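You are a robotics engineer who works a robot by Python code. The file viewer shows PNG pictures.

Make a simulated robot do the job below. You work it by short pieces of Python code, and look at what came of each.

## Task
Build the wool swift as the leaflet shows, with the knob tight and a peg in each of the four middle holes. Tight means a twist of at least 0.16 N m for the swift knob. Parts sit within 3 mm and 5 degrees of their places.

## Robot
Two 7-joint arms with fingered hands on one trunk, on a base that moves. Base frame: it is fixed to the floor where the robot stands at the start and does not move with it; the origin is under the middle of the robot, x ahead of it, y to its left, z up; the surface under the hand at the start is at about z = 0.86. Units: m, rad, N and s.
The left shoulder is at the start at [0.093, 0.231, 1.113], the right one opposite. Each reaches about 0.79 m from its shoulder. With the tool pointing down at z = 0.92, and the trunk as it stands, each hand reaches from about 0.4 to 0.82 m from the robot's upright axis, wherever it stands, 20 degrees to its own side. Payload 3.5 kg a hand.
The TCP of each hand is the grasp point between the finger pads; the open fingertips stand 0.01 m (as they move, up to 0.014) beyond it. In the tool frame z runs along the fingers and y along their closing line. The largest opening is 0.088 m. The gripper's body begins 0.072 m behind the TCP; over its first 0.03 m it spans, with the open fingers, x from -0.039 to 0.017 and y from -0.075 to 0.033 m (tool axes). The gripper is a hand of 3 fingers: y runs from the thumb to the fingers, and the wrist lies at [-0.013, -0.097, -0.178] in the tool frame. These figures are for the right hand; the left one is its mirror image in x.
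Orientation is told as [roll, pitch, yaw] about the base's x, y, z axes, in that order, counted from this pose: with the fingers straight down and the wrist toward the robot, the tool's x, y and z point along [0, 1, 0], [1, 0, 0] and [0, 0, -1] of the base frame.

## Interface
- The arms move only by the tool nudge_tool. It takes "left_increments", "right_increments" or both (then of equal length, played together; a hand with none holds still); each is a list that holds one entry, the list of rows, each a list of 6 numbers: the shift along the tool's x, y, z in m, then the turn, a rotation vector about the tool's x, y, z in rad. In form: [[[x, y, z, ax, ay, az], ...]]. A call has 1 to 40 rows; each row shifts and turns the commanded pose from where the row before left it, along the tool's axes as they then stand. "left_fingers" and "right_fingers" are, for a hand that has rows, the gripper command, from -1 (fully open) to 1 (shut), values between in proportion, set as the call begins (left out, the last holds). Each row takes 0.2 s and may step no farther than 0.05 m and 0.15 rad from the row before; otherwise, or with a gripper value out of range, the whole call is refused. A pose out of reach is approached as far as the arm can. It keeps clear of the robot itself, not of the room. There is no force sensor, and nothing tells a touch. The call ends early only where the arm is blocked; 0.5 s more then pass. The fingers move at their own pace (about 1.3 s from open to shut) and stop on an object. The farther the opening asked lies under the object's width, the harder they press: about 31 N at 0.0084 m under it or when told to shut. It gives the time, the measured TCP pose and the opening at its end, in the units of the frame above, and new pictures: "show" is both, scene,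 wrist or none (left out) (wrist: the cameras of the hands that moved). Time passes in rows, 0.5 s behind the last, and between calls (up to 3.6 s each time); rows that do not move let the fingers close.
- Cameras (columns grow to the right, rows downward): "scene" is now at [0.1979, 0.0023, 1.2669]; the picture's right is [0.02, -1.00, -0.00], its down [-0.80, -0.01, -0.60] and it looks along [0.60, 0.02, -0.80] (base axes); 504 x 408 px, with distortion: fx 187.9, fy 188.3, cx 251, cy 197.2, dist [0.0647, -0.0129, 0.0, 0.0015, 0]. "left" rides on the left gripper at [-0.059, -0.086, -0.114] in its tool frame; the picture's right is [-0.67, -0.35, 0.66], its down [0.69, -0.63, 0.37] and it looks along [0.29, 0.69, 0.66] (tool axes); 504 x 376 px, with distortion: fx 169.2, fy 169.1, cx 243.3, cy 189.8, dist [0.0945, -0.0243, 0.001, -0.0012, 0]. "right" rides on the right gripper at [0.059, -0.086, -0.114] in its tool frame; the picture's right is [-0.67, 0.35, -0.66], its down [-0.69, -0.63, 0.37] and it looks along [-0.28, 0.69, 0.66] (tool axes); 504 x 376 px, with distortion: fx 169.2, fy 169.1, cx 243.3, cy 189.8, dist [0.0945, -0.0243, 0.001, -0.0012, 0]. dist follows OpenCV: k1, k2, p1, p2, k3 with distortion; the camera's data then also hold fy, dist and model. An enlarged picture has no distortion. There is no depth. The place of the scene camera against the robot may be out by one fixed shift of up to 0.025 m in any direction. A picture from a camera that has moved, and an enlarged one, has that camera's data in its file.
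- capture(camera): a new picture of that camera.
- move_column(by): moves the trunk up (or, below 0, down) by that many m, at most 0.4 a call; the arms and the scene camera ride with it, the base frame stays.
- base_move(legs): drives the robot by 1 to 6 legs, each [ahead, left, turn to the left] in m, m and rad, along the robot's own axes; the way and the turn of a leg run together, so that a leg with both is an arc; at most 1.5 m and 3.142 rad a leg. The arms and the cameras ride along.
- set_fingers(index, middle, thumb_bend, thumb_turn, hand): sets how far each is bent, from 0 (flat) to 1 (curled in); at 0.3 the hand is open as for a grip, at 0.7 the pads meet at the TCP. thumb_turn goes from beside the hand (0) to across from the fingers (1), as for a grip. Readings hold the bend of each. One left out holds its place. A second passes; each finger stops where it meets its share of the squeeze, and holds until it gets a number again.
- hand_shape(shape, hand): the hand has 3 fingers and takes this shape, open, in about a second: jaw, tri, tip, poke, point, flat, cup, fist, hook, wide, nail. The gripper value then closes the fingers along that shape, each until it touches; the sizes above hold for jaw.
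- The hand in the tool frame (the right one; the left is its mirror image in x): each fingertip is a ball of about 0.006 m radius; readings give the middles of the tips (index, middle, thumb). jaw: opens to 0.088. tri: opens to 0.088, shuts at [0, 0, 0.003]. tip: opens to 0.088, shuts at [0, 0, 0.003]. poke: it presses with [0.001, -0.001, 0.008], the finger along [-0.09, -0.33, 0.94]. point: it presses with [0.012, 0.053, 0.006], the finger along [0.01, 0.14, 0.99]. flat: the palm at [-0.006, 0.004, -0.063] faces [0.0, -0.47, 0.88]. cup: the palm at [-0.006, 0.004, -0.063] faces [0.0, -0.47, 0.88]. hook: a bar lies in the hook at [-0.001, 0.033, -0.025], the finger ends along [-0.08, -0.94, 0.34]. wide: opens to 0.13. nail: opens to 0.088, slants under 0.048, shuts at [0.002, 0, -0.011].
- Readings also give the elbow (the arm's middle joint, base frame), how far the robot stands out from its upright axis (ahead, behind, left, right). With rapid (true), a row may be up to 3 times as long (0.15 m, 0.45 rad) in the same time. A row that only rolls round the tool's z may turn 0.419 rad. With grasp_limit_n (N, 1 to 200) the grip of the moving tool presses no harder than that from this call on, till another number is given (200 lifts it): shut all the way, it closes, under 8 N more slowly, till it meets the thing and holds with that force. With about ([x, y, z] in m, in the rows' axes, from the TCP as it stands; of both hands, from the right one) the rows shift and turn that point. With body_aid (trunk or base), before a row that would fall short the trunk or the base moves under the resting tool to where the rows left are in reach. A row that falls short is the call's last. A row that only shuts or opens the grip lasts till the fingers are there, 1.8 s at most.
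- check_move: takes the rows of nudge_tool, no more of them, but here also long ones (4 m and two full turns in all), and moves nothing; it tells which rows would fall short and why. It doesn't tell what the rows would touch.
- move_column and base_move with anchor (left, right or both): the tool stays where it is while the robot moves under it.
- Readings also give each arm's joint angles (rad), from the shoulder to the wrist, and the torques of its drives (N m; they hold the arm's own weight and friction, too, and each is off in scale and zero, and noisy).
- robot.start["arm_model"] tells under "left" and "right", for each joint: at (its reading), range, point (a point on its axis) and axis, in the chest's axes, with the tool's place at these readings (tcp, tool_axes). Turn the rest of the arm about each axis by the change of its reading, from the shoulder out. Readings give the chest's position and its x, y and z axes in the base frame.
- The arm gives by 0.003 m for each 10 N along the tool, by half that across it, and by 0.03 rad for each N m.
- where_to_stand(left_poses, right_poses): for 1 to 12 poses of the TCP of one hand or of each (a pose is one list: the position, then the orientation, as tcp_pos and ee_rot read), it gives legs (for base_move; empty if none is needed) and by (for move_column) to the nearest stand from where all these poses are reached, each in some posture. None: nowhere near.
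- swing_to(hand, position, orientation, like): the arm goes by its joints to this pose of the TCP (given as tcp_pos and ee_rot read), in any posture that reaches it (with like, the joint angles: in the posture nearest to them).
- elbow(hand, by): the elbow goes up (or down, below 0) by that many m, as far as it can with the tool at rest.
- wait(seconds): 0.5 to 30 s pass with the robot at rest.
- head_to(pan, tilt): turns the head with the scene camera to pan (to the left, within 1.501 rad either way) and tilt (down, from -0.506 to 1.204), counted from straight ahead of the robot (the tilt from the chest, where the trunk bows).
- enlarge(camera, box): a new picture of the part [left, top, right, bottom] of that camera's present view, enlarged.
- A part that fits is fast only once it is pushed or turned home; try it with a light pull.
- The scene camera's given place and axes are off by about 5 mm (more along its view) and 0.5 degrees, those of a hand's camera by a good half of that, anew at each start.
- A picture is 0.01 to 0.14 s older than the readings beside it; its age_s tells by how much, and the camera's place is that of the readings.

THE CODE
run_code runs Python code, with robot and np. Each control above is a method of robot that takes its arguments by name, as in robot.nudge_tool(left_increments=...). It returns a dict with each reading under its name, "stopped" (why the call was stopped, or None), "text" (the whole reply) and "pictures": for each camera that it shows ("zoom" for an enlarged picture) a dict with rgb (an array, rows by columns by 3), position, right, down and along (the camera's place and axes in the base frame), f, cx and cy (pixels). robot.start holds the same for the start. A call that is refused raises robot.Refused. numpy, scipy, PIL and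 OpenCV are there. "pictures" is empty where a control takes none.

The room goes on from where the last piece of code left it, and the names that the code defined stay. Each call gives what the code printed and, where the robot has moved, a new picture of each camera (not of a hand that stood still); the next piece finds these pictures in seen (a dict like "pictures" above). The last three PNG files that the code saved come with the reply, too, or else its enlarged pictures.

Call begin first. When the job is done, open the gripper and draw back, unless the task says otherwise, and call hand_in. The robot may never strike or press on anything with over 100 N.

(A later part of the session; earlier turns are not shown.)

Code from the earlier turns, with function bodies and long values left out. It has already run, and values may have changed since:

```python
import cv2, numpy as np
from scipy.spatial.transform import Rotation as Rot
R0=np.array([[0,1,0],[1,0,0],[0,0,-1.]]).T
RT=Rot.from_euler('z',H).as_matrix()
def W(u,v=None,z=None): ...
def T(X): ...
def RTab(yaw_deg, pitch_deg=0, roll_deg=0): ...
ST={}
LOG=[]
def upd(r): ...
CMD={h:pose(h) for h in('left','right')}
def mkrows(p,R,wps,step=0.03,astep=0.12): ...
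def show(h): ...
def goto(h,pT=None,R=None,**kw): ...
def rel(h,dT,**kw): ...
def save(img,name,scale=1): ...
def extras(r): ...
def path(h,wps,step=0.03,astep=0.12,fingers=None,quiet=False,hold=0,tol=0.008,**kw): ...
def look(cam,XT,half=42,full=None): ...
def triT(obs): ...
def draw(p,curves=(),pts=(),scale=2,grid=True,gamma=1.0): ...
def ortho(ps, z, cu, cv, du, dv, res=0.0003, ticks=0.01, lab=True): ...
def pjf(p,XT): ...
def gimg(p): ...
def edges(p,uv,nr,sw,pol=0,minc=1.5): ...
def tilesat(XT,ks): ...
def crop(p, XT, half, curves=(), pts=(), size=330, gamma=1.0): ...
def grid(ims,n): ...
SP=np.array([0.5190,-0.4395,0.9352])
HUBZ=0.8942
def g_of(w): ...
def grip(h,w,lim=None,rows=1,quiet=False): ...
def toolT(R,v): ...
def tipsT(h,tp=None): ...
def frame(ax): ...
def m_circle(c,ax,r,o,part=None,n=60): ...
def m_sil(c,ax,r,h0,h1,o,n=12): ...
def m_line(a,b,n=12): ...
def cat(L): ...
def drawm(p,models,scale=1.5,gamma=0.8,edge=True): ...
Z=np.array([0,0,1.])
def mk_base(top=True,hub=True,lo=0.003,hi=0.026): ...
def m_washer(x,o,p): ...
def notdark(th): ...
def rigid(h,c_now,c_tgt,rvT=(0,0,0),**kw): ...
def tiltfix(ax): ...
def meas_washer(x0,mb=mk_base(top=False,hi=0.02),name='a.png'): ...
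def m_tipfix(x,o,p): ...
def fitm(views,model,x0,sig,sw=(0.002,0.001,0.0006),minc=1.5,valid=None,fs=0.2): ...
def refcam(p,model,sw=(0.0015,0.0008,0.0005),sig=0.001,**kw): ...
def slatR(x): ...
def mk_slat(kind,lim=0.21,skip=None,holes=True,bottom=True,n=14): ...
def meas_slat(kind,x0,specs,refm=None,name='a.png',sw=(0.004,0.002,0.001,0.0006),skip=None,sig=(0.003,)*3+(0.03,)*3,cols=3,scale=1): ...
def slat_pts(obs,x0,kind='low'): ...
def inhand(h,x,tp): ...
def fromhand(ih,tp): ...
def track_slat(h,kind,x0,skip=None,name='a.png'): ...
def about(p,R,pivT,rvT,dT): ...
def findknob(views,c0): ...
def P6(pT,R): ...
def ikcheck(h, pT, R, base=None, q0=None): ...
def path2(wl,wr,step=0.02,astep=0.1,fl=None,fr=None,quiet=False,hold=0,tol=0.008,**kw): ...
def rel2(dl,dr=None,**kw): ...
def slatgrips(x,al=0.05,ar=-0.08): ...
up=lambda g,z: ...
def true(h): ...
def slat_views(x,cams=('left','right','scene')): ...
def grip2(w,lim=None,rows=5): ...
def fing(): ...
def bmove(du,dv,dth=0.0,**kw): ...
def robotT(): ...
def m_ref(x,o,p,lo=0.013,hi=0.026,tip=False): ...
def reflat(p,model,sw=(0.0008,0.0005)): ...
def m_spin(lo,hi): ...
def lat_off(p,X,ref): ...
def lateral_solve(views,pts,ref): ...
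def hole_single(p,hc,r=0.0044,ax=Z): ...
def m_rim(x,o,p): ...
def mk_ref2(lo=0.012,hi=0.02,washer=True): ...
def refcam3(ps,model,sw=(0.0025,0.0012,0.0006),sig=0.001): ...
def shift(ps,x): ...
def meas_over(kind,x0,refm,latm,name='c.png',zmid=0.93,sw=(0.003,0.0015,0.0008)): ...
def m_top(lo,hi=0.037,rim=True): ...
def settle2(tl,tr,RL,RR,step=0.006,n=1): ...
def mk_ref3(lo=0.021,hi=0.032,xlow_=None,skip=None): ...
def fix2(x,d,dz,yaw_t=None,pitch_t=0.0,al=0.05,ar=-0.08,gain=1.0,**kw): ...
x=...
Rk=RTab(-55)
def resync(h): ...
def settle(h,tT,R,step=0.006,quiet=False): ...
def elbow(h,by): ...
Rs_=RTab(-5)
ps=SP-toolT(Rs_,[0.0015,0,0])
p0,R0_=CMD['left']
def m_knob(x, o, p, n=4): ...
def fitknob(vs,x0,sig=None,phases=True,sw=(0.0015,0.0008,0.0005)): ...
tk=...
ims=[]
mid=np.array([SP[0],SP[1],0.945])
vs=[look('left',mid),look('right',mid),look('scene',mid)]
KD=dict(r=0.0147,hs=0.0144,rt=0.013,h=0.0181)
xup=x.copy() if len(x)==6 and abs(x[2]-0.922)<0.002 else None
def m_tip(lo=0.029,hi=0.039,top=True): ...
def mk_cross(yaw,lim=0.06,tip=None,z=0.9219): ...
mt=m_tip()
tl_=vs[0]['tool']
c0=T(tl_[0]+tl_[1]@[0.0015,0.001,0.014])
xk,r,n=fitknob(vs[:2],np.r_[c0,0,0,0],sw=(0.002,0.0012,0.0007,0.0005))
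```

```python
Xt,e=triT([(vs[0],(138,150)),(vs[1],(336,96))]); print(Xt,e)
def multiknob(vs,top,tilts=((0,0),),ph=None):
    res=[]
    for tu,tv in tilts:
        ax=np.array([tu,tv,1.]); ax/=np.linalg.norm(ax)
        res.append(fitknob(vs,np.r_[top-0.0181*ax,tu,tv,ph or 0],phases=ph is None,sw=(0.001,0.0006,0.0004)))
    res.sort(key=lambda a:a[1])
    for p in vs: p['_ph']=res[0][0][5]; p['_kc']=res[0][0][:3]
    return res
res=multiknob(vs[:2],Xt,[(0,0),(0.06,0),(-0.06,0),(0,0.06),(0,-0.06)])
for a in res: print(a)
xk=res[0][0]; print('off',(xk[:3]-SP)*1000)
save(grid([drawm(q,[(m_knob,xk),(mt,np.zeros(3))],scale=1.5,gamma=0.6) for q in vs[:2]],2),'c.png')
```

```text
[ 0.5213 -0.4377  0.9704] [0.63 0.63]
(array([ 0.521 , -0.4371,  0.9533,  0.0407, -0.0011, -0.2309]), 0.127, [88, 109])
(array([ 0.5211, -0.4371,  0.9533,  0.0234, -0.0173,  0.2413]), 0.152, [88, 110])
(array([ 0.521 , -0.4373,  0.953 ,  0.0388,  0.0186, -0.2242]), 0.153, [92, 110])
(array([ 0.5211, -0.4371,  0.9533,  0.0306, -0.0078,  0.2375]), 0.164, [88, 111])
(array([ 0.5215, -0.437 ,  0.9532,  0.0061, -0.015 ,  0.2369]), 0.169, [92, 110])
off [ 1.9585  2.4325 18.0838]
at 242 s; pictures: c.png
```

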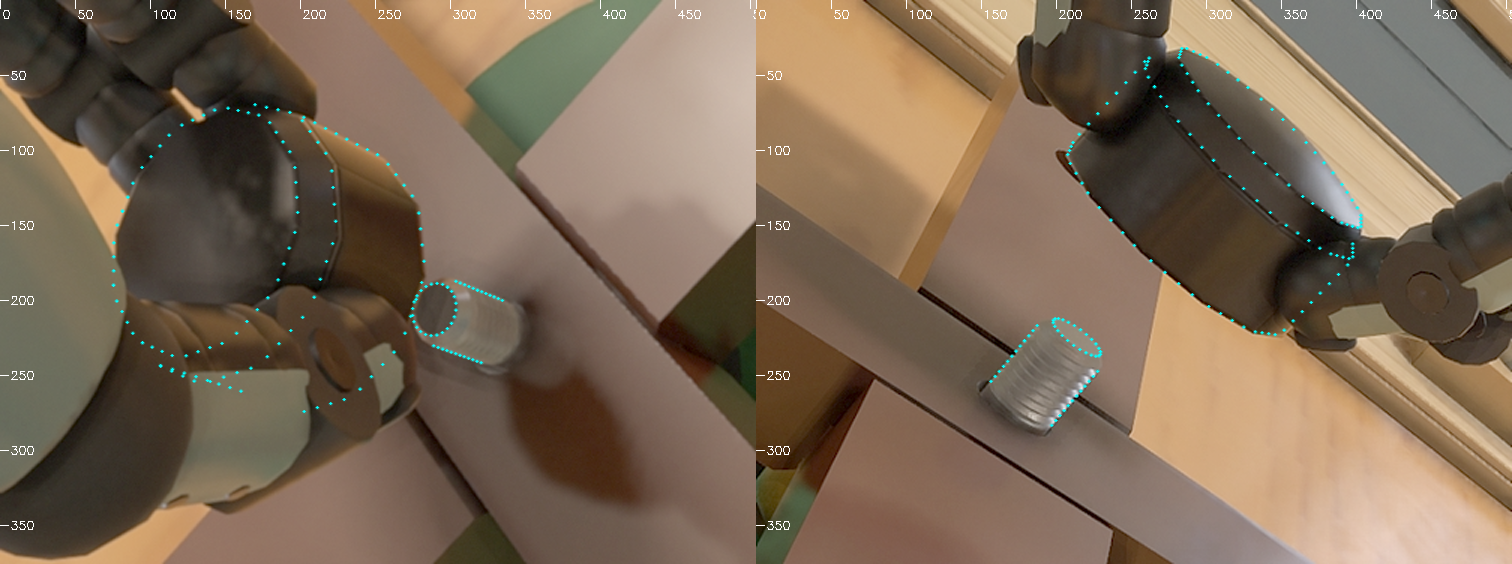

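```python
CR=dict(yaw=np.radians(2.6),off=np.zeros(3))
def m_crossfree(x,o,p): return mk_cross(x[3])(np.r_[x[:3]],o,p)
xc,r,n=fitm(vs[:2],m_crossfree,[0,0,0,CR['yaw']],[0.0005]*3+[0.02],sw=(0.0015,0.0008,0.0005)); print(xc*1000,np.degrees(xc[3]),r,n)
CR=dict(yaw=xc[3],off=xc[:3])
def refc(tip=None): return lambda x,o,p: cat([mk_cross(CR['yaw'])(x[:3]+CR['off'],o,p)]+([tip(x,o,p)] if tip else []))
def meas_knob(x0,tipR=None,tipL=None,name='c.png',tilts=((0,0),),phases=False):
    mid=np.array([SP[0],SP[1],x0[2]+0.0])
    vs=[look('left',mid),look('right',mid)]
    ms=[refc(tipL),refc(tipR)]
    for q,m in zip(vs,ms): print(refcam(q,m,sw=(0.002,0.001,0.0005)),end=' ')
    res=[]
    for d in([0,0,0],[0.001,0,0],[-0.001,0,0],[0,0.001,0],[0,-0.001,0],[0,0,0.001],[0,0,-0.001]):
        res.append(fitknob(vs,x0+np.r_[d,0,0,0],sig=[0.002]*3+[0.04,0.04,0.1],phases=phases,sw=(0.001,0.0006,0.0004)))
    res.sort(key=lambda a:a[1]); x,r,n=res[0]
    for p in vs: p['_ph']=x[5]; p['_kc']=x[:3]
    print('\nknob off mm',((x[:3]-SP)*1000).round(2),'tilt deg',np.degrees(x[3:5]).round(1),'phase',np.degrees(x[5]).round(1),r,n)
    save(grid([drawm(q,[(m_knob,x),(m,np.zeros(3))],scale=1.3,gamma=0.6) for q,m in zip(vs,ms)],2),name)
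    return x,vs
tg=SP+[0,0,0.005]
rigid('left',xk[:3],tg,tiltfix([0.035,-0.005,1]),step=0.004)
xk,vs=meas_knob(np.r_[tg,0,0,xk[5]],tipR=m_tip(top=False,hi=0.038))
```

```text
[-0.1341  0.1422  0.0289 43.8156] 2.510448514315318 0.072 [34, 44]
left T [ 0.5183 -0.443   0.9531] rpy [-0.   -1.83 -5.04] open 0.0232 err mm [1.8 0.4 1.2] rot [ 0.13  0.18 -0.04] q [1.894, 0.878, -1.461, 2.1, 1.543, -1.646, 2.136]
(array([-0.04,  0.16,  0.03]), 0.143, [29]) (array([-0.18, -0.15, -0.28]), 0.069, [70]) 
knob off mm [ 0.55 -0.19  5.82] tilt deg [0.5 0.2] phase -14.2 0.144 [87, 109]
at 244 s; pictures: scene, left, c.png
```

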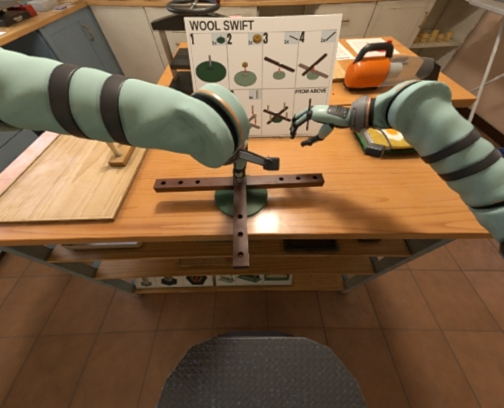

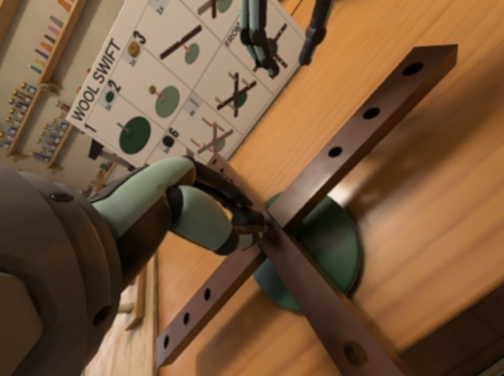

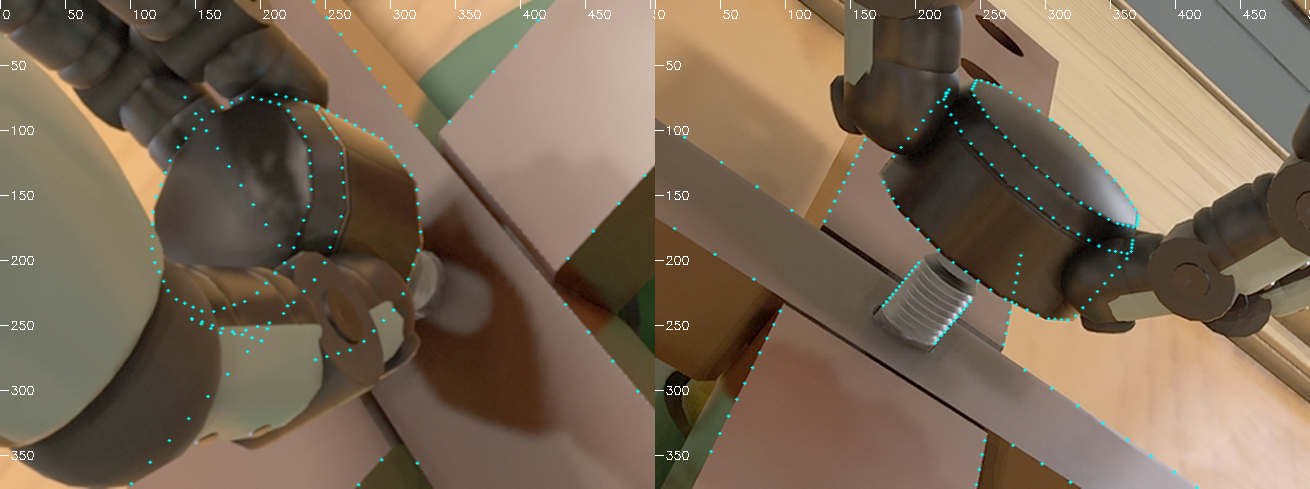

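```python
tg=SP+[0,0,0.0012]
rigid('left',xk[:3],tg,step=0.002)
xk,vs=meas_knob(np.r_[tg,0,0,xk[5]],tipR=m_tip(top=False,hi=0.035),name='b.png')
d=xk[:3]-SP
if np.abs(d[:2]).max()<0.0009:
    tg=SP+[0,0,-0.003]
    rigid('left',xk[:3],tg,step=0.0015)
    xk,vs=meas_knob(np.r_[SP+[0,0,-0.002],0,0,xk[5]],tipR=m_tip(top=False,hi=0.032))
    print(T(vs[0]['tool'][0])); fing()
```

```text
left T [ 0.5179 -0.4426  0.9483] rpy [ 0.   -1.72 -5.04] open 0.0232 err mm [1.9 0.6 1.1] rot [ 0.14  0.29 -0.04] q [1.885, 0.874, -1.466, 2.103, 1.531, -1.644, 2.143]
(array([-0.55,  0.28, -0.26]), 0.157, [29]) (array([-0.27, -0.14, -0.29]), 0.071, [68]) 
knob off mm [-0.3   0.03  1.  ] tilt deg [0.2 0.7] phase -15.2 0.143 [89, 106]
left T [ 0.5187 -0.4443  0.9468] rpy [ 0.   -1.72 -5.04] open 0.0232 err mm [ 2.5 -1.1  3.6] rot [ 0.14  0.29 -0.04] q [1.88, 0.869, -1.468, 2.098, 1.524, -1.642, 2.143]
(array([-0.34,  0.01, -0.2 ]), 0.137, [30]) (array([-0.26, -0.12, -0.25]), 0.065, [71]) 
knob off mm [ 0.47 -0.91 -1.43] tilt deg [0.3 0.5] phase -13.9 0.138 [94, 109]
[ 0.5182 -0.4441  0.9466]
left 0.0232 [[-0.0042, 0.0154, 0.0029], [0.0089, 0.018, 0.0023], [-0.0008, -0.0157, 0.0022]]
right 0.0196 [[0.0055, 0.016, 0.0029], [-0.0094, 0.0157, 0.0035], [-0.0006, -0.0168, 0.0025]]
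at 246 s; pictures: scene, left, b.png, c.png
```

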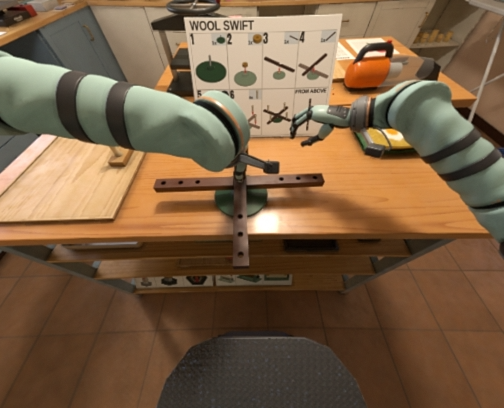

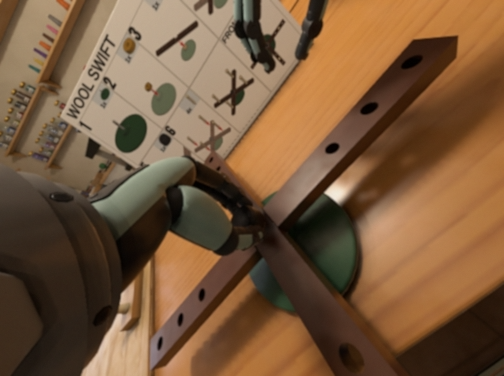

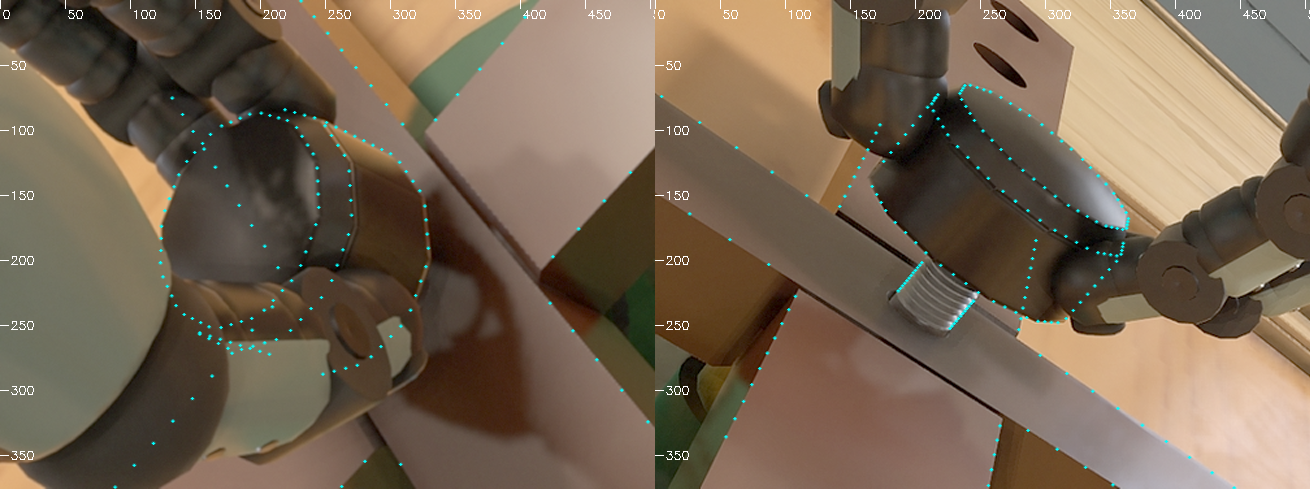

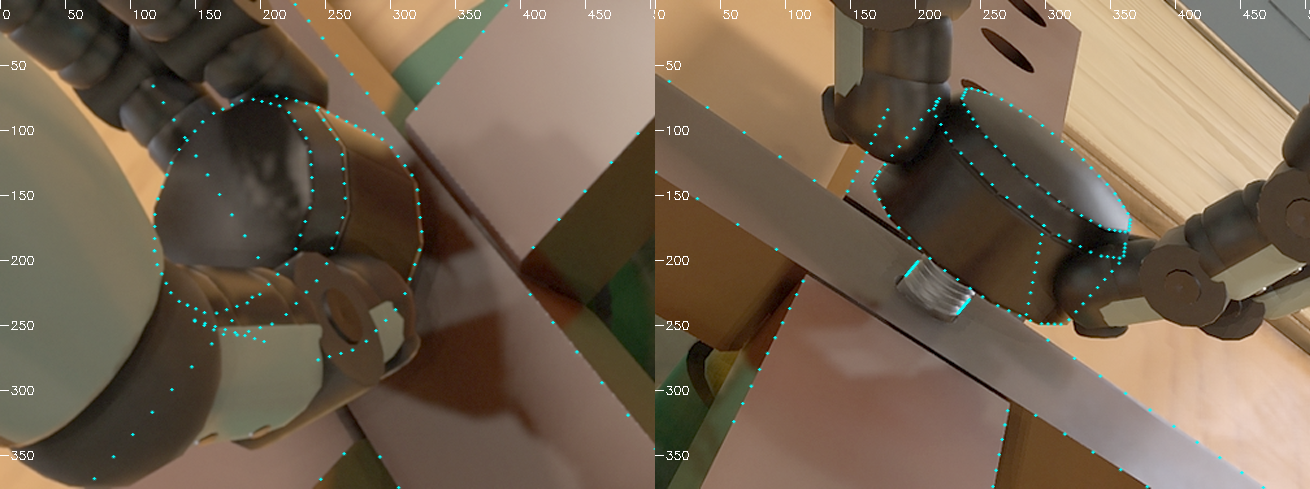

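```python
rel('left',[-0.0004,0.0008,-0.002],step=0.001)
xk,vs=meas_knob(np.r_[SP+[0,0,-0.0025],0,0,xk[5]],tipR=m_tip(top=False,hi=0.031))
print(T(vs[0]['tool'][0]),ST['left_joint torques']); fing()
for l in LOG[-4:]: print(l['left_joint torques'])
```

```text
left T [ 0.5181 -0.442   0.9433] rpy [-0.   -1.83 -5.04] open 0.0232 err mm [2.2 0.4 2.1] rot [ 0.13  0.18 -0.04] q [1.873, 0.873, -1.47, 2.101, 1.515, -1.641, 2.145]
(array([-0.53,  0.31, -0.24]), 0.13, [29]) (array([-0.25, -0.15, -0.33]), 0.068, [71]) 
knob off mm [-0.32 -0.04 -3.85] tilt deg [1.3 1.1] phase -12.2 0.126 [89, 102]
[ 0.5181 -0.4424  0.9436] [12.21, 3.6, 5.45, -1.32, -0.32, -0.29, 0.03]
left 0.0232 [[-0.0042, 0.0154, 0.0029], [0.0089, 0.018, 0.0023], [-0.0012, -0.0165, 0.0025]]
right 0.0196 [[0.0055, 0.016, 0.0029], [-0.0094, 0.0157, 0.0035], [-0.0006, -0.0168, 0.0025]]
[11.68, 3.3, 5.78, -1.2, -0.34, -0.12, 0.04]
[11.87, 3.25, 5.91, -1.52, -0.33, -0.03, -0.01]
[11.3, 3.4, 5.84, -1.06, -0.44, -0.13, 0.03]
[12.21, 3.6, 5.45, -1.32, -0.32, -0.29, 0.03]
at 247 s; pictures: scene, c.png
```

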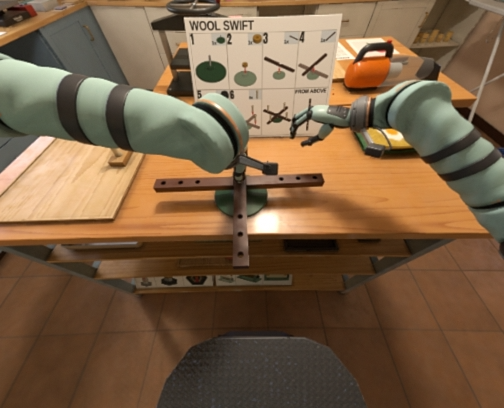

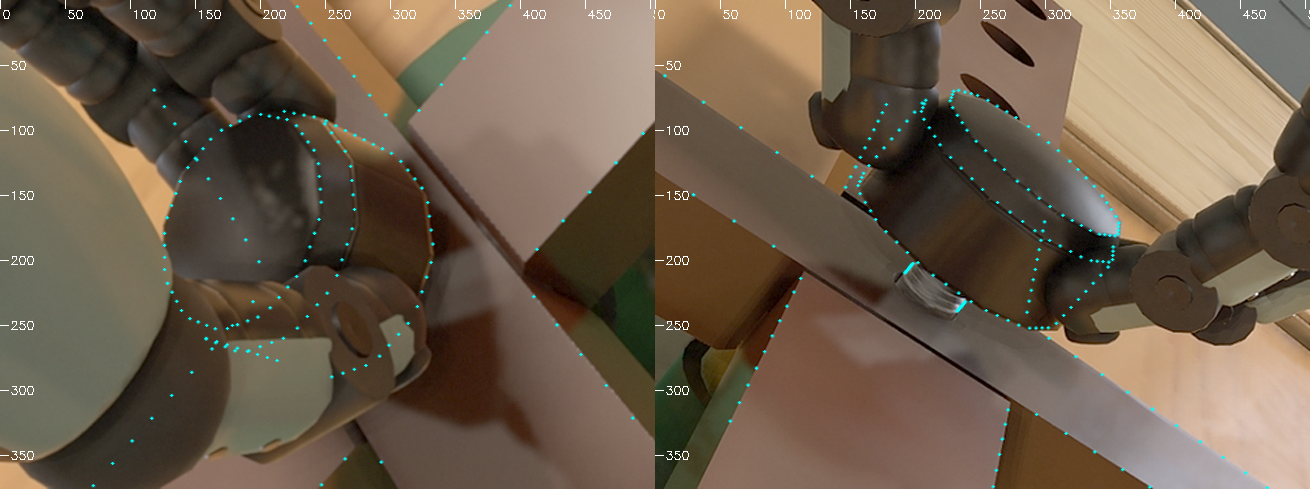

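```python
for i in range(3):
    z0=xk[2]
    rel('left',[0,0,-0.002],step=0.001,quiet=True)
    xk,vs=meas_knob(np.r_[SP[0],SP[1],z0-0.001,0,0,xk[5]])
    print('tool',T(vs[0]['tool'][0]),'cmd',T(CMD['left'][0]),ST['left_joint torques'],ST['left_fingertips'])
    if z0-xk[2]<0.0007: break
```

```text
(array([-0.43, -0.3 , -0.42]), 0.12, [29]) (array([-0.17, -0.18, -0.31]), 0.096, [53]) 
knob off mm [ 0.53  0.01 -5.82] tilt deg [0.2 0.9] phase -15.3 0.13 [84, 111]
tool [ 0.5183 -0.4432  0.9415] cmd [ 0.5159 -0.4424  0.9392] [11.7, 3.92, 5.82, -0.79, -0.42, -0.17, 0.05] [[-0.0042, 0.0154, 0.0029], [0.0089, 0.018, 0.0023], [-0.0012, -0.0165, 0.0025]]
(array([ 0.05, -0.3 , -0.04]), 0.113, [34]) (array([-0.19, -0.18, -0.34]), 0.117, [55]) 
knob off mm [ 0.24 -0.3  -8.33] tilt deg [-0.1  0.9] phase -15.3 0.122 [80, 107]
tool [ 0.5186 -0.4435  0.9394] cmd [ 0.5159 -0.4424  0.9372] [11.45, 4.96, 5.4, -1.39, -0.39, -0.34, -0.07] [[-0.0042, 0.0154, 0.0029], [0.0089, 0.018, 0.0023], [-0.0012, -0.0165, 0.0025]]
(array([ 0.18, -0.44, -0.03]), 0.072, [34]) (array([ 0.48, -0.17, -0.19]), 0.149, [54]) 
knob off mm [ 0.29 -0.47 -8.31] tilt deg [-0.3  0.7] phase -15.8 0.129 [82, 110]
tool [ 0.5191 -0.4434  0.9385] cmd [ 0.5159 -0.4424  0.9352] [9.56, 3.42, 3.62, -0.82, 0.07, -0.19, 0.0] [[-0.0042, 0.0154, 0.0029], [0.0095, 0.0171, 0.0021], [-0.0012, -0.0165, 0.0025]]
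at 249 s; pictures: scene, left, c.png
```

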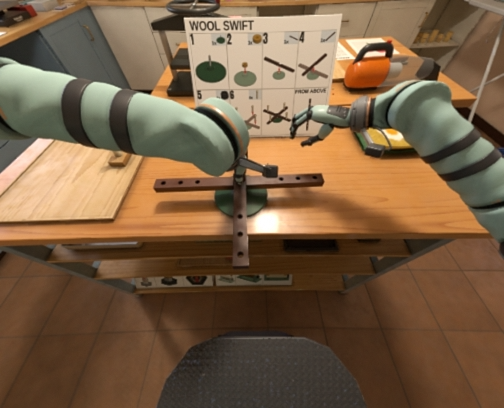

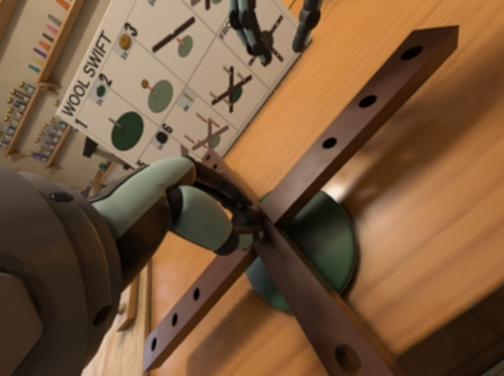

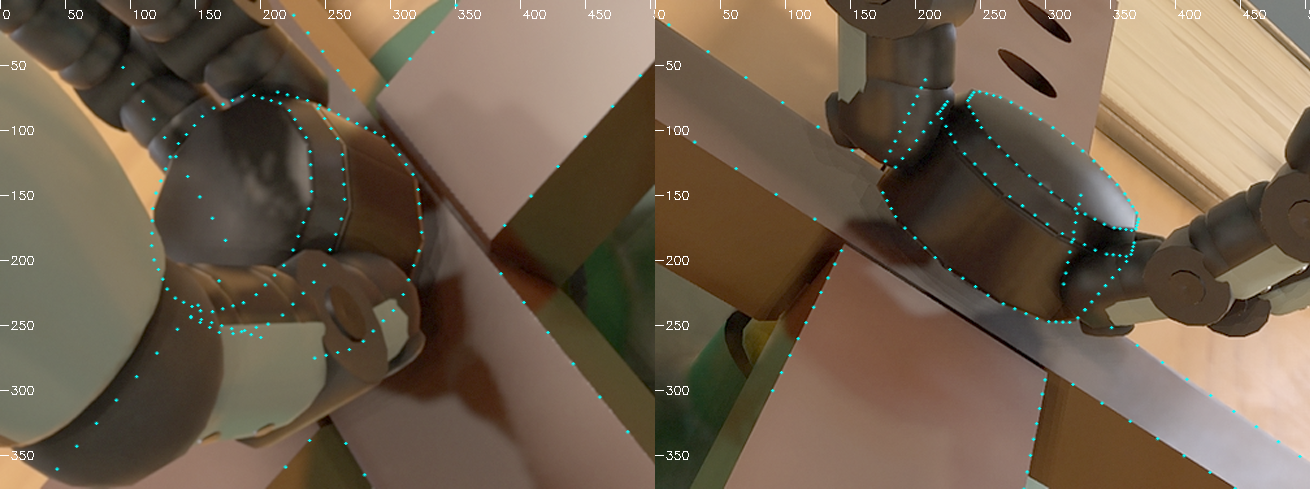

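```python
def turn(h,deg,dz=0.0,piv=None,astep=0.12,**kw):
    p0,R0_=CMD[h]
    n=int(np.ceil(abs(np.radians(deg))/astep))
    return path(h,[about(p0,R0_,piv,[0,0,np.radians(deg*t)],[0,0,dz*t]) for t in np.linspace(0,1,n+1)[1:]],step=0.03,astep=astep+0.01,**kw)
PIV=SP-np.array([0.0024,-0.0008,0])
turn('left',-120,-0.0003,PIV,astep=0.1)
print(ST['left_joint torques']); fing()
xk,vs=meas_knob(np.r_[SP[0],SP[1],xk[2]-0.0003,0,0,xk[5]],phases=True)
print('tool',T(vs[0]['tool'][0]))
```

```text
left T [ 0.5147 -0.4353  0.9375] rpy [   0.     -2.46 -124.79] open 0.0232 err mm [0.9 0.9 2.6] rot [-0.43  0.16  0.21] q [1.56, 0.78, -1.108, 1.449, 2.66, -1.693, -0.712]
[13.14, 4.7, 4.43, -0.03, -0.03, -0.16, -0.01]
left 0.0232 [[-0.0042, 0.0154, 0.0029], [0.0094, 0.0177, 0.0018], [0.0004, -0.0164, 0.0016]]
right 0.0196 [[0.0055, 0.016, 0.0029], [-0.0094, 0.0157, 0.0035], [-0.0006, -0.0168, 0.0025]]
(array([ 0.14,  0.26, -0.18]), 0.135, [34]) (array([ 0.45, -0.14, -0.14]), 0.136, [46]) 
knob off mm [-0.18  0.3  -8.76] tilt deg [-0.3 -0.6] phase -12.3 0.112 [79, 93]
tool [ 0.5149 -0.4363  0.938 ]
at 253 s; pictures: scene, left, c.png
```

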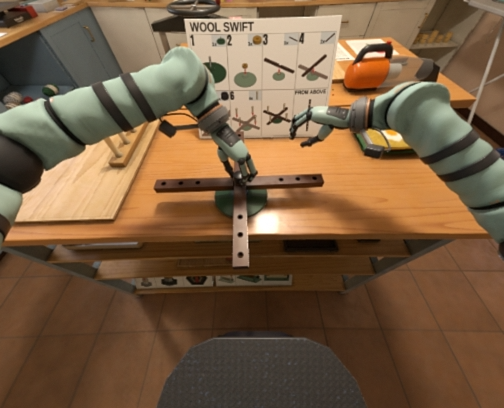

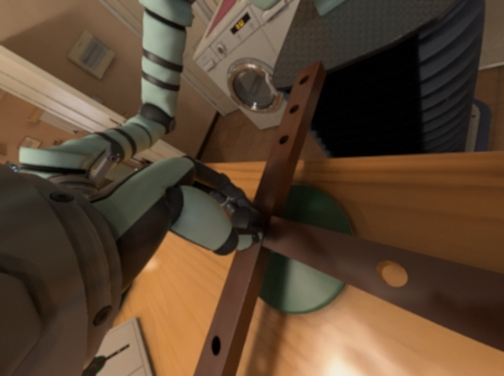

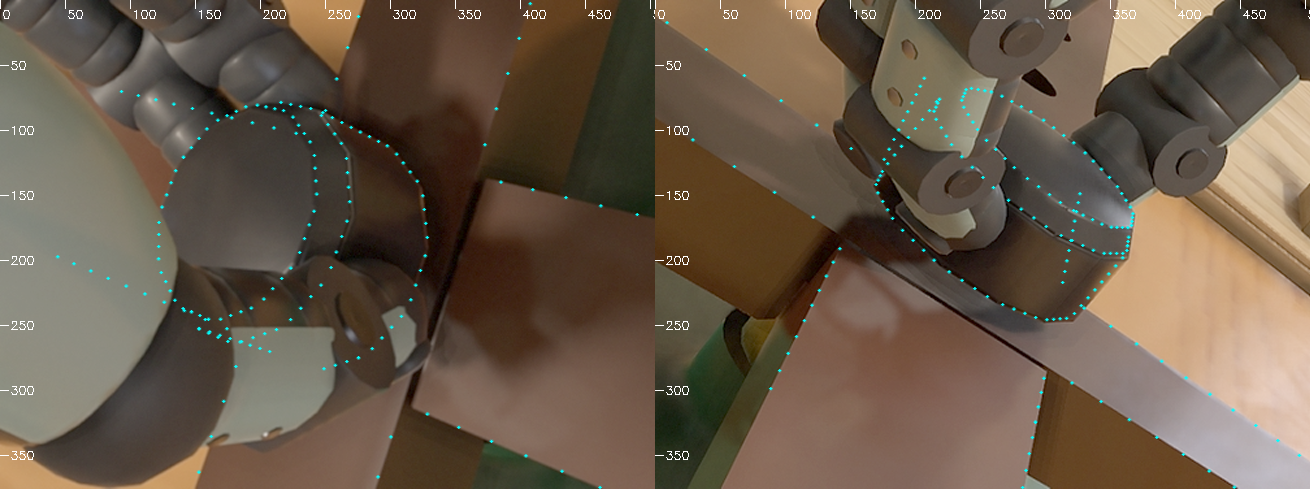

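```python
KZ=xk[2]; KLOG=[]
def knob_state(z0,name=None,cams=('left','right'),crossyaw=True):
    mid=np.array([SP[0],SP[1],0.928]); vs=[look(c,mid) for c in cams]
    if crossyaw:
        q=look('scene',[SP[0],SP[1],0.92],half=90)
        def mh(x,o,p):
            L=[]
            for k in range(4):
                for rr in(0.10,0.14,0.18):
                    a=x[3]+k*np.pi/2; L.append(m_circle(np.array([SP[0]+rr*np.cos(a),SP[1]+rr*np.sin(a),0.9219])+x[:3],Z,0.0055,o,n=14))
            return cat(L+[mk_cross(x[3],lim=0.19)(x[:3],o,p)])
        xc,r,n=fitm([q],mh,[0,0,0,CR['yaw']],[0.001,0.001,0.0003,0.05],sw=(0.006,0.003,0.0015,0.0008)); CR['yaw']=xc[3]
        print('cross yaw %.2f'%np.degrees(xc[3]),(xc[:2]*1000).round(1),r,end=' | ')
    for q in vs: refcam(q,refc(),sw=(0.002,0.001,0.0005))
    res=[]
    for dz in(-0.0006,0,0.0006):
        res.append(fitknob(vs,[SP[0],SP[1],z0+dz,0,0,0],sig=[0.0002,0.0002,0.002,0.004,0.004,0.2],phases=True,sw=(0.0008,0.0005)))
    res.sort(key=lambda a:a[1]); x,r,n=res[0]
    for p in vs: p['_ph']=x[5]; p['_kc']=x[:3]
    print('gap mm %.2f phase %.1f'%((x[2]-0.9219)*1000,np.degrees(x[5])%30),r)
    if name: save(grid([drawm(q,[(m_knob,x),(refc(),np.zeros(3))],scale=1.3,gamma=0.6) for q in vs],2),name)
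    return x,vs
def regrip(yaw,zb,lim=14,w=0.016):
    grip('left',0.043,rows=3,quiet=True)
    p,R=true('left'); cur=np.degrees(Rot.from_matrix(RT.T@CMD['left'][1]@R0.T).as_euler('xyz')[2]); e=p-CMD['left'][0]
    n=max(1,int(np.ceil(abs(yaw-cur)/8))); wps=[]
    tgt=lambda R:np.array([SP[0],SP[1],zb+0.0125])-toolT(R,[0.0018,0.0005,0])
    for t in np.linspace(0,1,n+1)[1:]:
        Rr=RTab(cur+(yaw-cur)*t); wps.append((W(tgt(Rr))-e,Rr))
    path('left',wps,astep=0.148,quiet=True)
    Rr=RTab(yaw); err=T(true('left')[0])-tgt(Rr)
    if np.abs(err).max()>0.001: err=settle('left',tgt(Rr),Rr,quiet=True)
    grip('left',w,lim=lim,rows=4,quiet=True)
    e=T(true('left')[0]-CMD['left'][0]); print('regrip err',(err*1000).round(1),'open',ST['left_opening'],ST['left_fingertips'])
    assert 0.019<ST['left_opening']<0.029
    return SP-e
for i in range(2):
    piv=regrip(25,KZ)
    turn('left',-150,-0.0005,piv,quiet=True)
    print(ST['left_opening'],ST['left_fingertips'],ST['left_joint torques'],T(ST['left_elbow']))
    xk,vs=knob_state(KZ-0.0005,'c.png'); KZ=xk[2]; KLOG.append(KZ)
```

```text
regrip err [-0.4 -0.6  0.7] open 0.0249 [[-0.0056, 0.0178, 0.0034], [0.0087, 0.0179, 0.0031], [-0.0003, -0.0159, 0.0018]]
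0.0241 [[-0.005, 0.0168, 0.0035], [0.0098, 0.0179, 0.0034], [-0.0003, -0.0159, 0.0018]] [14.81, 5.25, 6.21, -0.41, -0.16, 0.17, 0.0] [ 0.4025 -0.1391  1.0985]
cross yaw 2.62 [-0.2  0.3] 0.247 | gap mm 4.06 phase 26.0 0.143
regrip err [ 0.6 -0.8  0. ] open 0.0268 [[-0.0053, 0.0176, 0.003], [0.0091, 0.0191, 0.0035], [0.0002, -0.0168, 0.0014]]
0.0228 [[-0.0052, 0.0154, 0.0025], [0.009, 0.0179, 0.0031], [-0.0003, -0.016, 0.0016]] [15.19, 4.21, 6.49, -0.44, 0.23, 0.51, -0.1] [ 0.4012 -0.1378  1.0986]
cross yaw 2.60 [-0.2  0.2] 0.269 | gap mm 3.53 phase 29.9 0.153
at 278 s; pictures: scene, c.png
```

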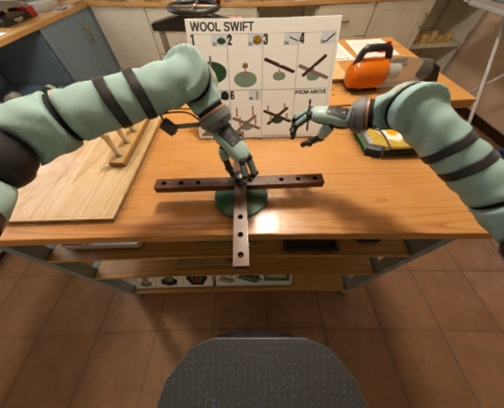

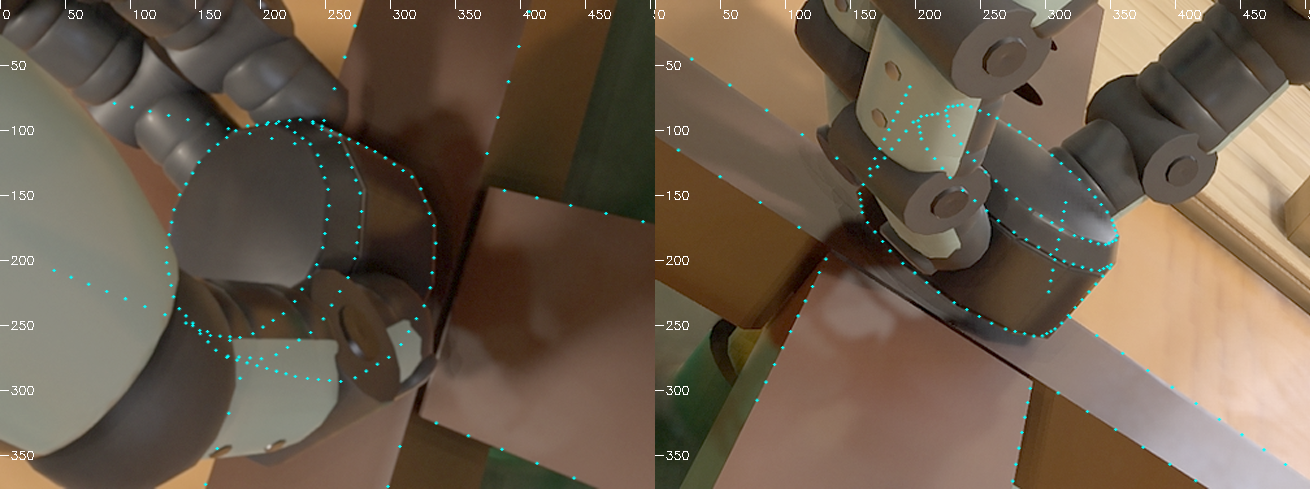

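```python
for i in range(6):
    if KZ-0.9219<0.00095: break
    piv=regrip(25,KZ)
    turn('left',-150,-0.0005,piv,quiet=True)
    print(ST['left_opening'],ST['left_fingertips'],ST['left_joint torques'])
    z0=KZ; xk,vs=knob_state(KZ-0.0005,'c.png'); KZ=xk[2]; KLOG.append(KZ)
    if z0-KZ<0.0003 or abs(np.degrees(CR['yaw'])-2.6)>2: print('change'); break
```

```text
regrip err [0.6 0.5 0.3] open 0.0232 [[-0.0045, 0.0173, 0.0028], [0.0098, 0.0174, 0.0035], [-0.0002, -0.0169, 0.002]]
0.0232 [[-0.0045, 0.0173, 0.0028], [0.0101, 0.0164, 0.003], [0.0002, -0.0185, 0.002]] [13.91, 3.09, 5.75, 1.64, 1.19, 0.24, 0.15]
cross yaw 2.60 [-0.2  0.1] 0.254 | gap mm 3.04 phase 19.8 0.185
regrip err [ 0.3 -0.5  0.5] open 0.0262 [[-0.0067, 0.017, 0.0029], [0.0088, 0.018, 0.0019], [0.0003, -0.0171, 0.0022]]
0.0229 [[-0.0042, 0.0169, 0.0034], [0.0089, 0.0188, 0.0022], [-0.0003, -0.016, 0.0019]] [14.13, 5.87, 6.32, -1.07, -0.14, -0.05, -0.05]
cross yaw 2.61 [-0.3  0.2] 0.293 | gap mm 2.54 phase 15.9 0.156
regrip err [0.1 0.4 0.1] open 0.0265 [[-0.005, 0.0193, 0.0036], [0.0101, 0.0178, 0.0036], [0.0009, -0.0174, 0.002]]
0.0224 [[-0.0062, 0.0156, 0.0032], [0.0089, 0.0164, 0.003], [-0.0012, -0.0168, 0.0017]] [15.58, 2.79, 6.91, -0.16, 0.71, 0.89, -0.1]
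cross yaw 2.59 [-0.2  0.2] 0.255 | gap mm 2.07 phase 8.6 0.201
regrip err [-0.6 -0.7 -0.8] open 0.0252 [[-0.0054, 0.018, 0.0032], [0.0093, 0.0197, 0.0029], [0.0, -0.017, 0.0017]]
0.0226 [[-0.0063, 0.0158, 0.0031], [0.0093, 0.0174, 0.0033], [-0.0002, -0.0157, 0.0024]] [15.6, 3.41, 7.49, -0.43, 0.71, 0.8, 0.0]
cross yaw 2.58 [-0.2  0.2] 0.266 | gap mm 1.55 phase 26.1 0.151
regrip err [-0.1  0.1  0.5] open 0.0251 [[-0.0047, 0.0176, 0.0029], [0.009, 0.0179, 0.0016], [0.0008, -0.0171, 0.0023]]
0.0221 [[-0.0046, 0.0126, 0.0021], [0.009, 0.0179, 0.0016], [-0.0026, -0.0142, 0.0022]] [17.14, 4.24, 8.3, -2.11, 0.15, 0.99, -0.28]
cross yaw 1.17 [ 2.3 -0. ] 0.265 | gap mm 0.97 phase 6.4 0.231
left T [ 0.5195 -0.4422  0.9349] rpy [ 0.17  0.11 24.12] open 0.0428 err mm [ 3.1 -7.1  5.4] rot [ 0.11  0.18 -0.88] q [2.302, 0.667, -1.895, 1.96, 1.847, -1.562, 2.644]
Traceback (most recent call last):
  File "code81", line 4, in <module>
    piv=regrip(25,KZ)
  File "code80", line 31, in regrip
    path('left',wps,astep=0.148,quiet=True)
    ~~~~^^^^^^^^^^^^^^^^^^^^^^^^^^^^^^^^^^^
  File "code11", line 23, in path
    show(h); raise Short('pose differs from command')
             ^^^^^^^^^^^^^^^^^^^^^^^^^^^^^^^^^^^^^^^^
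Short: pose differs from command
at 350 s; pictures: scene, left, c.png
```

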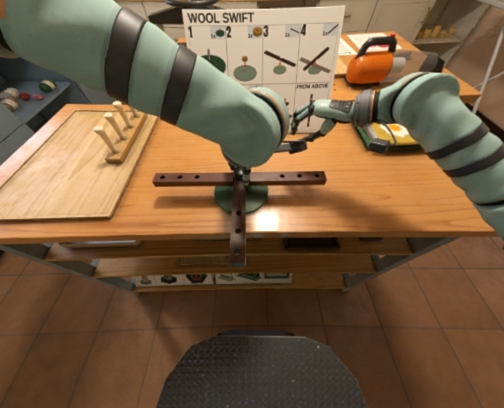

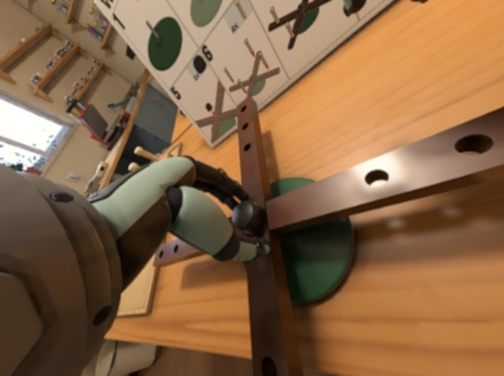

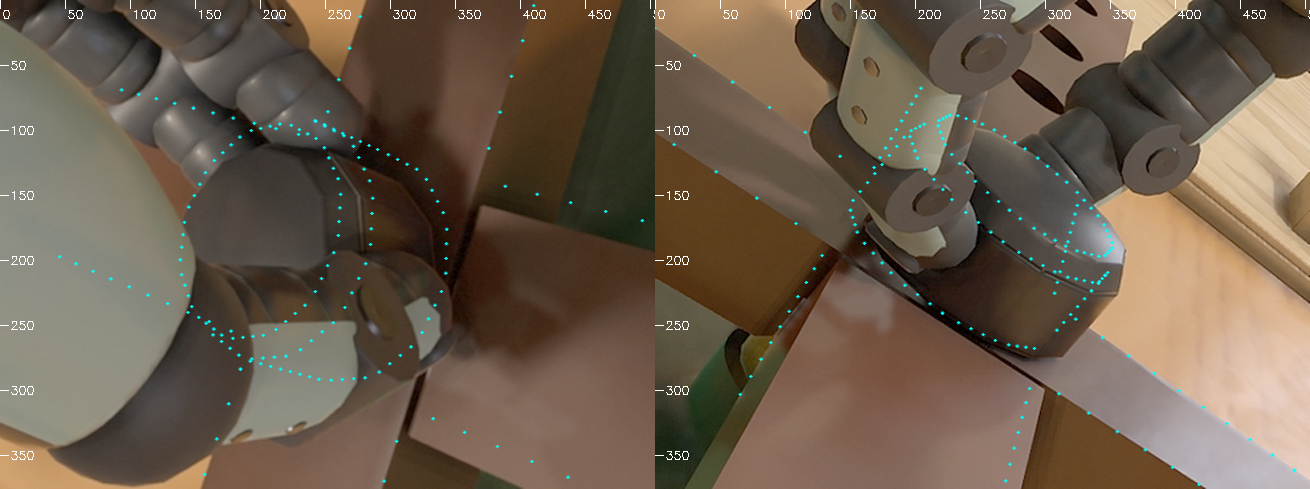

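```python
def resync(h): CMD[h]=true(h)
resync('left'); resync('right')
def m_crossfull(x,o,p,lim=0.19,n=14):
    # x: centre (top plane) u,v,z, yaw, [tilt u, tilt v]
    R=Rot.from_euler('z',x[3]).as_matrix()
    if len(x)>4: R=Rot.from_rotvec([-x[5],x[4],0]).as_matrix()@R
    L=[]; ol=R.T@(o-x[:3])
    for k in range(4):
        d=np.array([np.cos(k*np.pi/2),np.sin(k*np.pi/2),0]); nn=np.array([-d[1],d[0],0])
        for rr in(0.10,0.14,0.18): L.append(m_circle(rr*d,Z,0.0055,ol,n=14))
        for s in(1,-1): L.append(m_line(s*0.014*nn+0.02*d,s*0.014*nn+0.06*d,8)); L.append(m_line(s*0.014*nn+0.07*d,s*0.014*nn+lim*d,8))
    P,Tn=cat(L); return P@R.T+x[:3],Tn@R.T
def locate(name='c.png',cams=('left','right','scene'),sw=(0.006,0.003,0.0015,0.0008)):
    global SP
    c=np.array([SP[0],SP[1],0.9219]); vs=[look(cm,c,half=90 if cm=='scene' else 130) for cm in cams]
    x,r,n=fitm(vs,m_crossfull,np.r_[c,CR['yaw']],[0.003,0.003,0.0005,0.05],sw=sw)
    print('cross',x[:3],'yaw %.2f'%np.degrees(x[3]),r,n)
    SP=np.array([x[0],x[1],SP[2]]); CR['yaw']=x[3]; CR['off']=np.zeros(3)
    if name: save(grid([drawm(q,[(m_crossfull,x)],scale=1) for q in vs],3),name)
    return x
locate('b.png')
xk,vs=knob_state(KZ,'c.png',crossyaw=False); KZ=xk[2]
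print(T(ST['left_elbow']))
for l in LOG[-16:]: print(l['t'],T(l['left_tcp_pos']),l['left_ee_rot'],l['left_opening'])
```

```text
cross [ 0.5216 -0.44    0.922 ] yaw 0.69 0.254 [144, 221, 214]
gap mm 0.96 phase 13.4 0.171
[ 0.3837 -0.2237  1.2591]
307.3 [ 0.5183 -0.4369  0.9371] [-0.001, -0.002, -1.82] 0.0424
311.5 [ 0.5194 -0.4414  0.937 ] [-0.005, -0.001, 0.802] 0.0424
312.8 [ 0.5196 -0.4411  0.9368] [-0.002, -0.003, 0.798] 0.0265
317.6 [ 0.5176 -0.4377  0.9369] [0.003, -0.009, -1.826] 0.0224
319.3 [ 0.5176 -0.4388  0.9363] [-0.001, 0.0, -1.825] 0.0425
323.6 [ 0.5197 -0.4419  0.9376] [0.003, -0.001, 0.796] 0.0429
324.0 [ 0.5184 -0.4424  0.9361] [0.002, -0.002, 0.793] 0.0429
325.9 [ 0.5186 -0.4421  0.9361] [0.002, -0.002, 0.793] 0.0252
330.8 [ 0.5179 -0.4376  0.9362] [0.004, -0.006, -1.823] 0.0226
332.5 [ 0.5182 -0.439   0.9359] [0.002, -0.002, -1.822] 0.043
336.7 [ 0.52   -0.4416  0.9332] [0.002, 0.002, 0.794] 0.043
337.3 [ 0.5193 -0.4407  0.9369] [0.002, 0.002, 0.79] 0.043
339.2 [ 0.5192 -0.4406  0.9367] [0.003, 0.002, 0.79] 0.0251
344.1 [ 0.5162 -0.4354  0.9357] [0.007, -0.007, -1.824] 0.0221
345.8 [ 0.5187 -0.4377  0.9381] [0.002, -0.001, -1.826] 0.0428
350.2 [ 0.5195 -0.4422  0.9349] [0.003, 0.002, 0.788] 0.0428
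at 350 s; pictures: b.png, c.png
```

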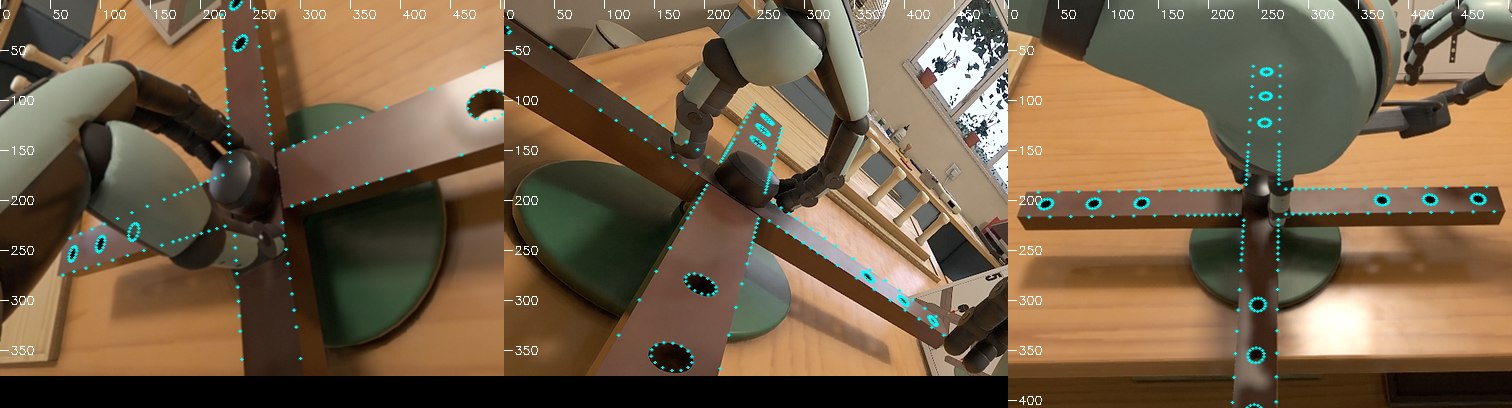

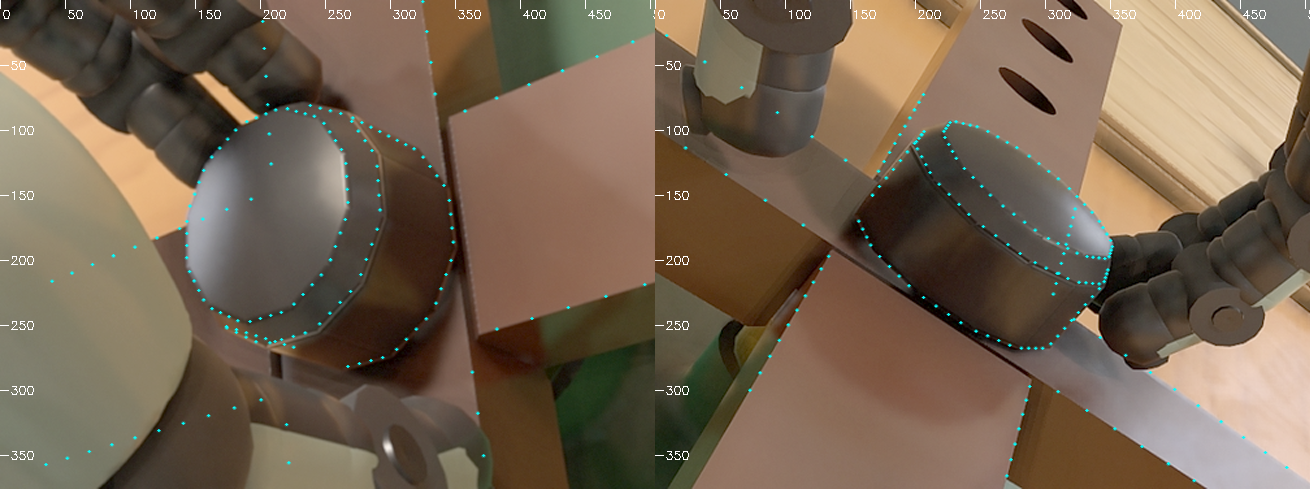

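```python
path('left',[about(*CMD['left'],SP,[0,0,np.radians(-15)],[0.002,0,0])],quiet=True)
elbow('left',-0.07); resync('left')
def basepolar(cam='scene',half=42):
    qs=[look(cam,[SP[0]+du,SP[1]+dv,0.87],half=half) for du,dv in([(0,0)] if cam=='scene' else [(-0.05,0.0),(-0.035,-0.05),(0,-0.06),(0.04,-0.04)])]
    return qs
bs=basepolar(); br=basepolar('right')
def enh(im):
    g=cv2.cvtColor(im,cv2.COLOR_RGB2GRAY).astype(np.float32); g=np.log(g+5); h=cv2.GaussianBlur(g,(0,0),1.2)-cv2.GaussianBlur(g,(0,0),8)
    return np.dstack([np.clip(128+h*1500,0,255).astype(np.uint8)]*3)
o1=ortho(bs,0.869,SP[0],SP[1],0.08,0.08,res=0.00025); o2=ortho(br,0.869,SP[0],SP[1],0.08,0.08,res=0.00025)
save(grid([o1,o2,enh(o1),enh(o2)],2),'c.png')
```

```text
elbow [ 0.4011 -0.1641  1.1777] None {}
left T [ 0.5209 -0.44    0.9335] rpy [-0.06 -0.06  9.17] open 0.0428 err mm [ 0.2  1.5 -1.8] rot [-0.22 -0.23 -0.02] q [1.943, 0.794, -1.531, 2.037, 1.665, -1.789, 2.435]
at 352 s; pictures: scene, left, c.png
```

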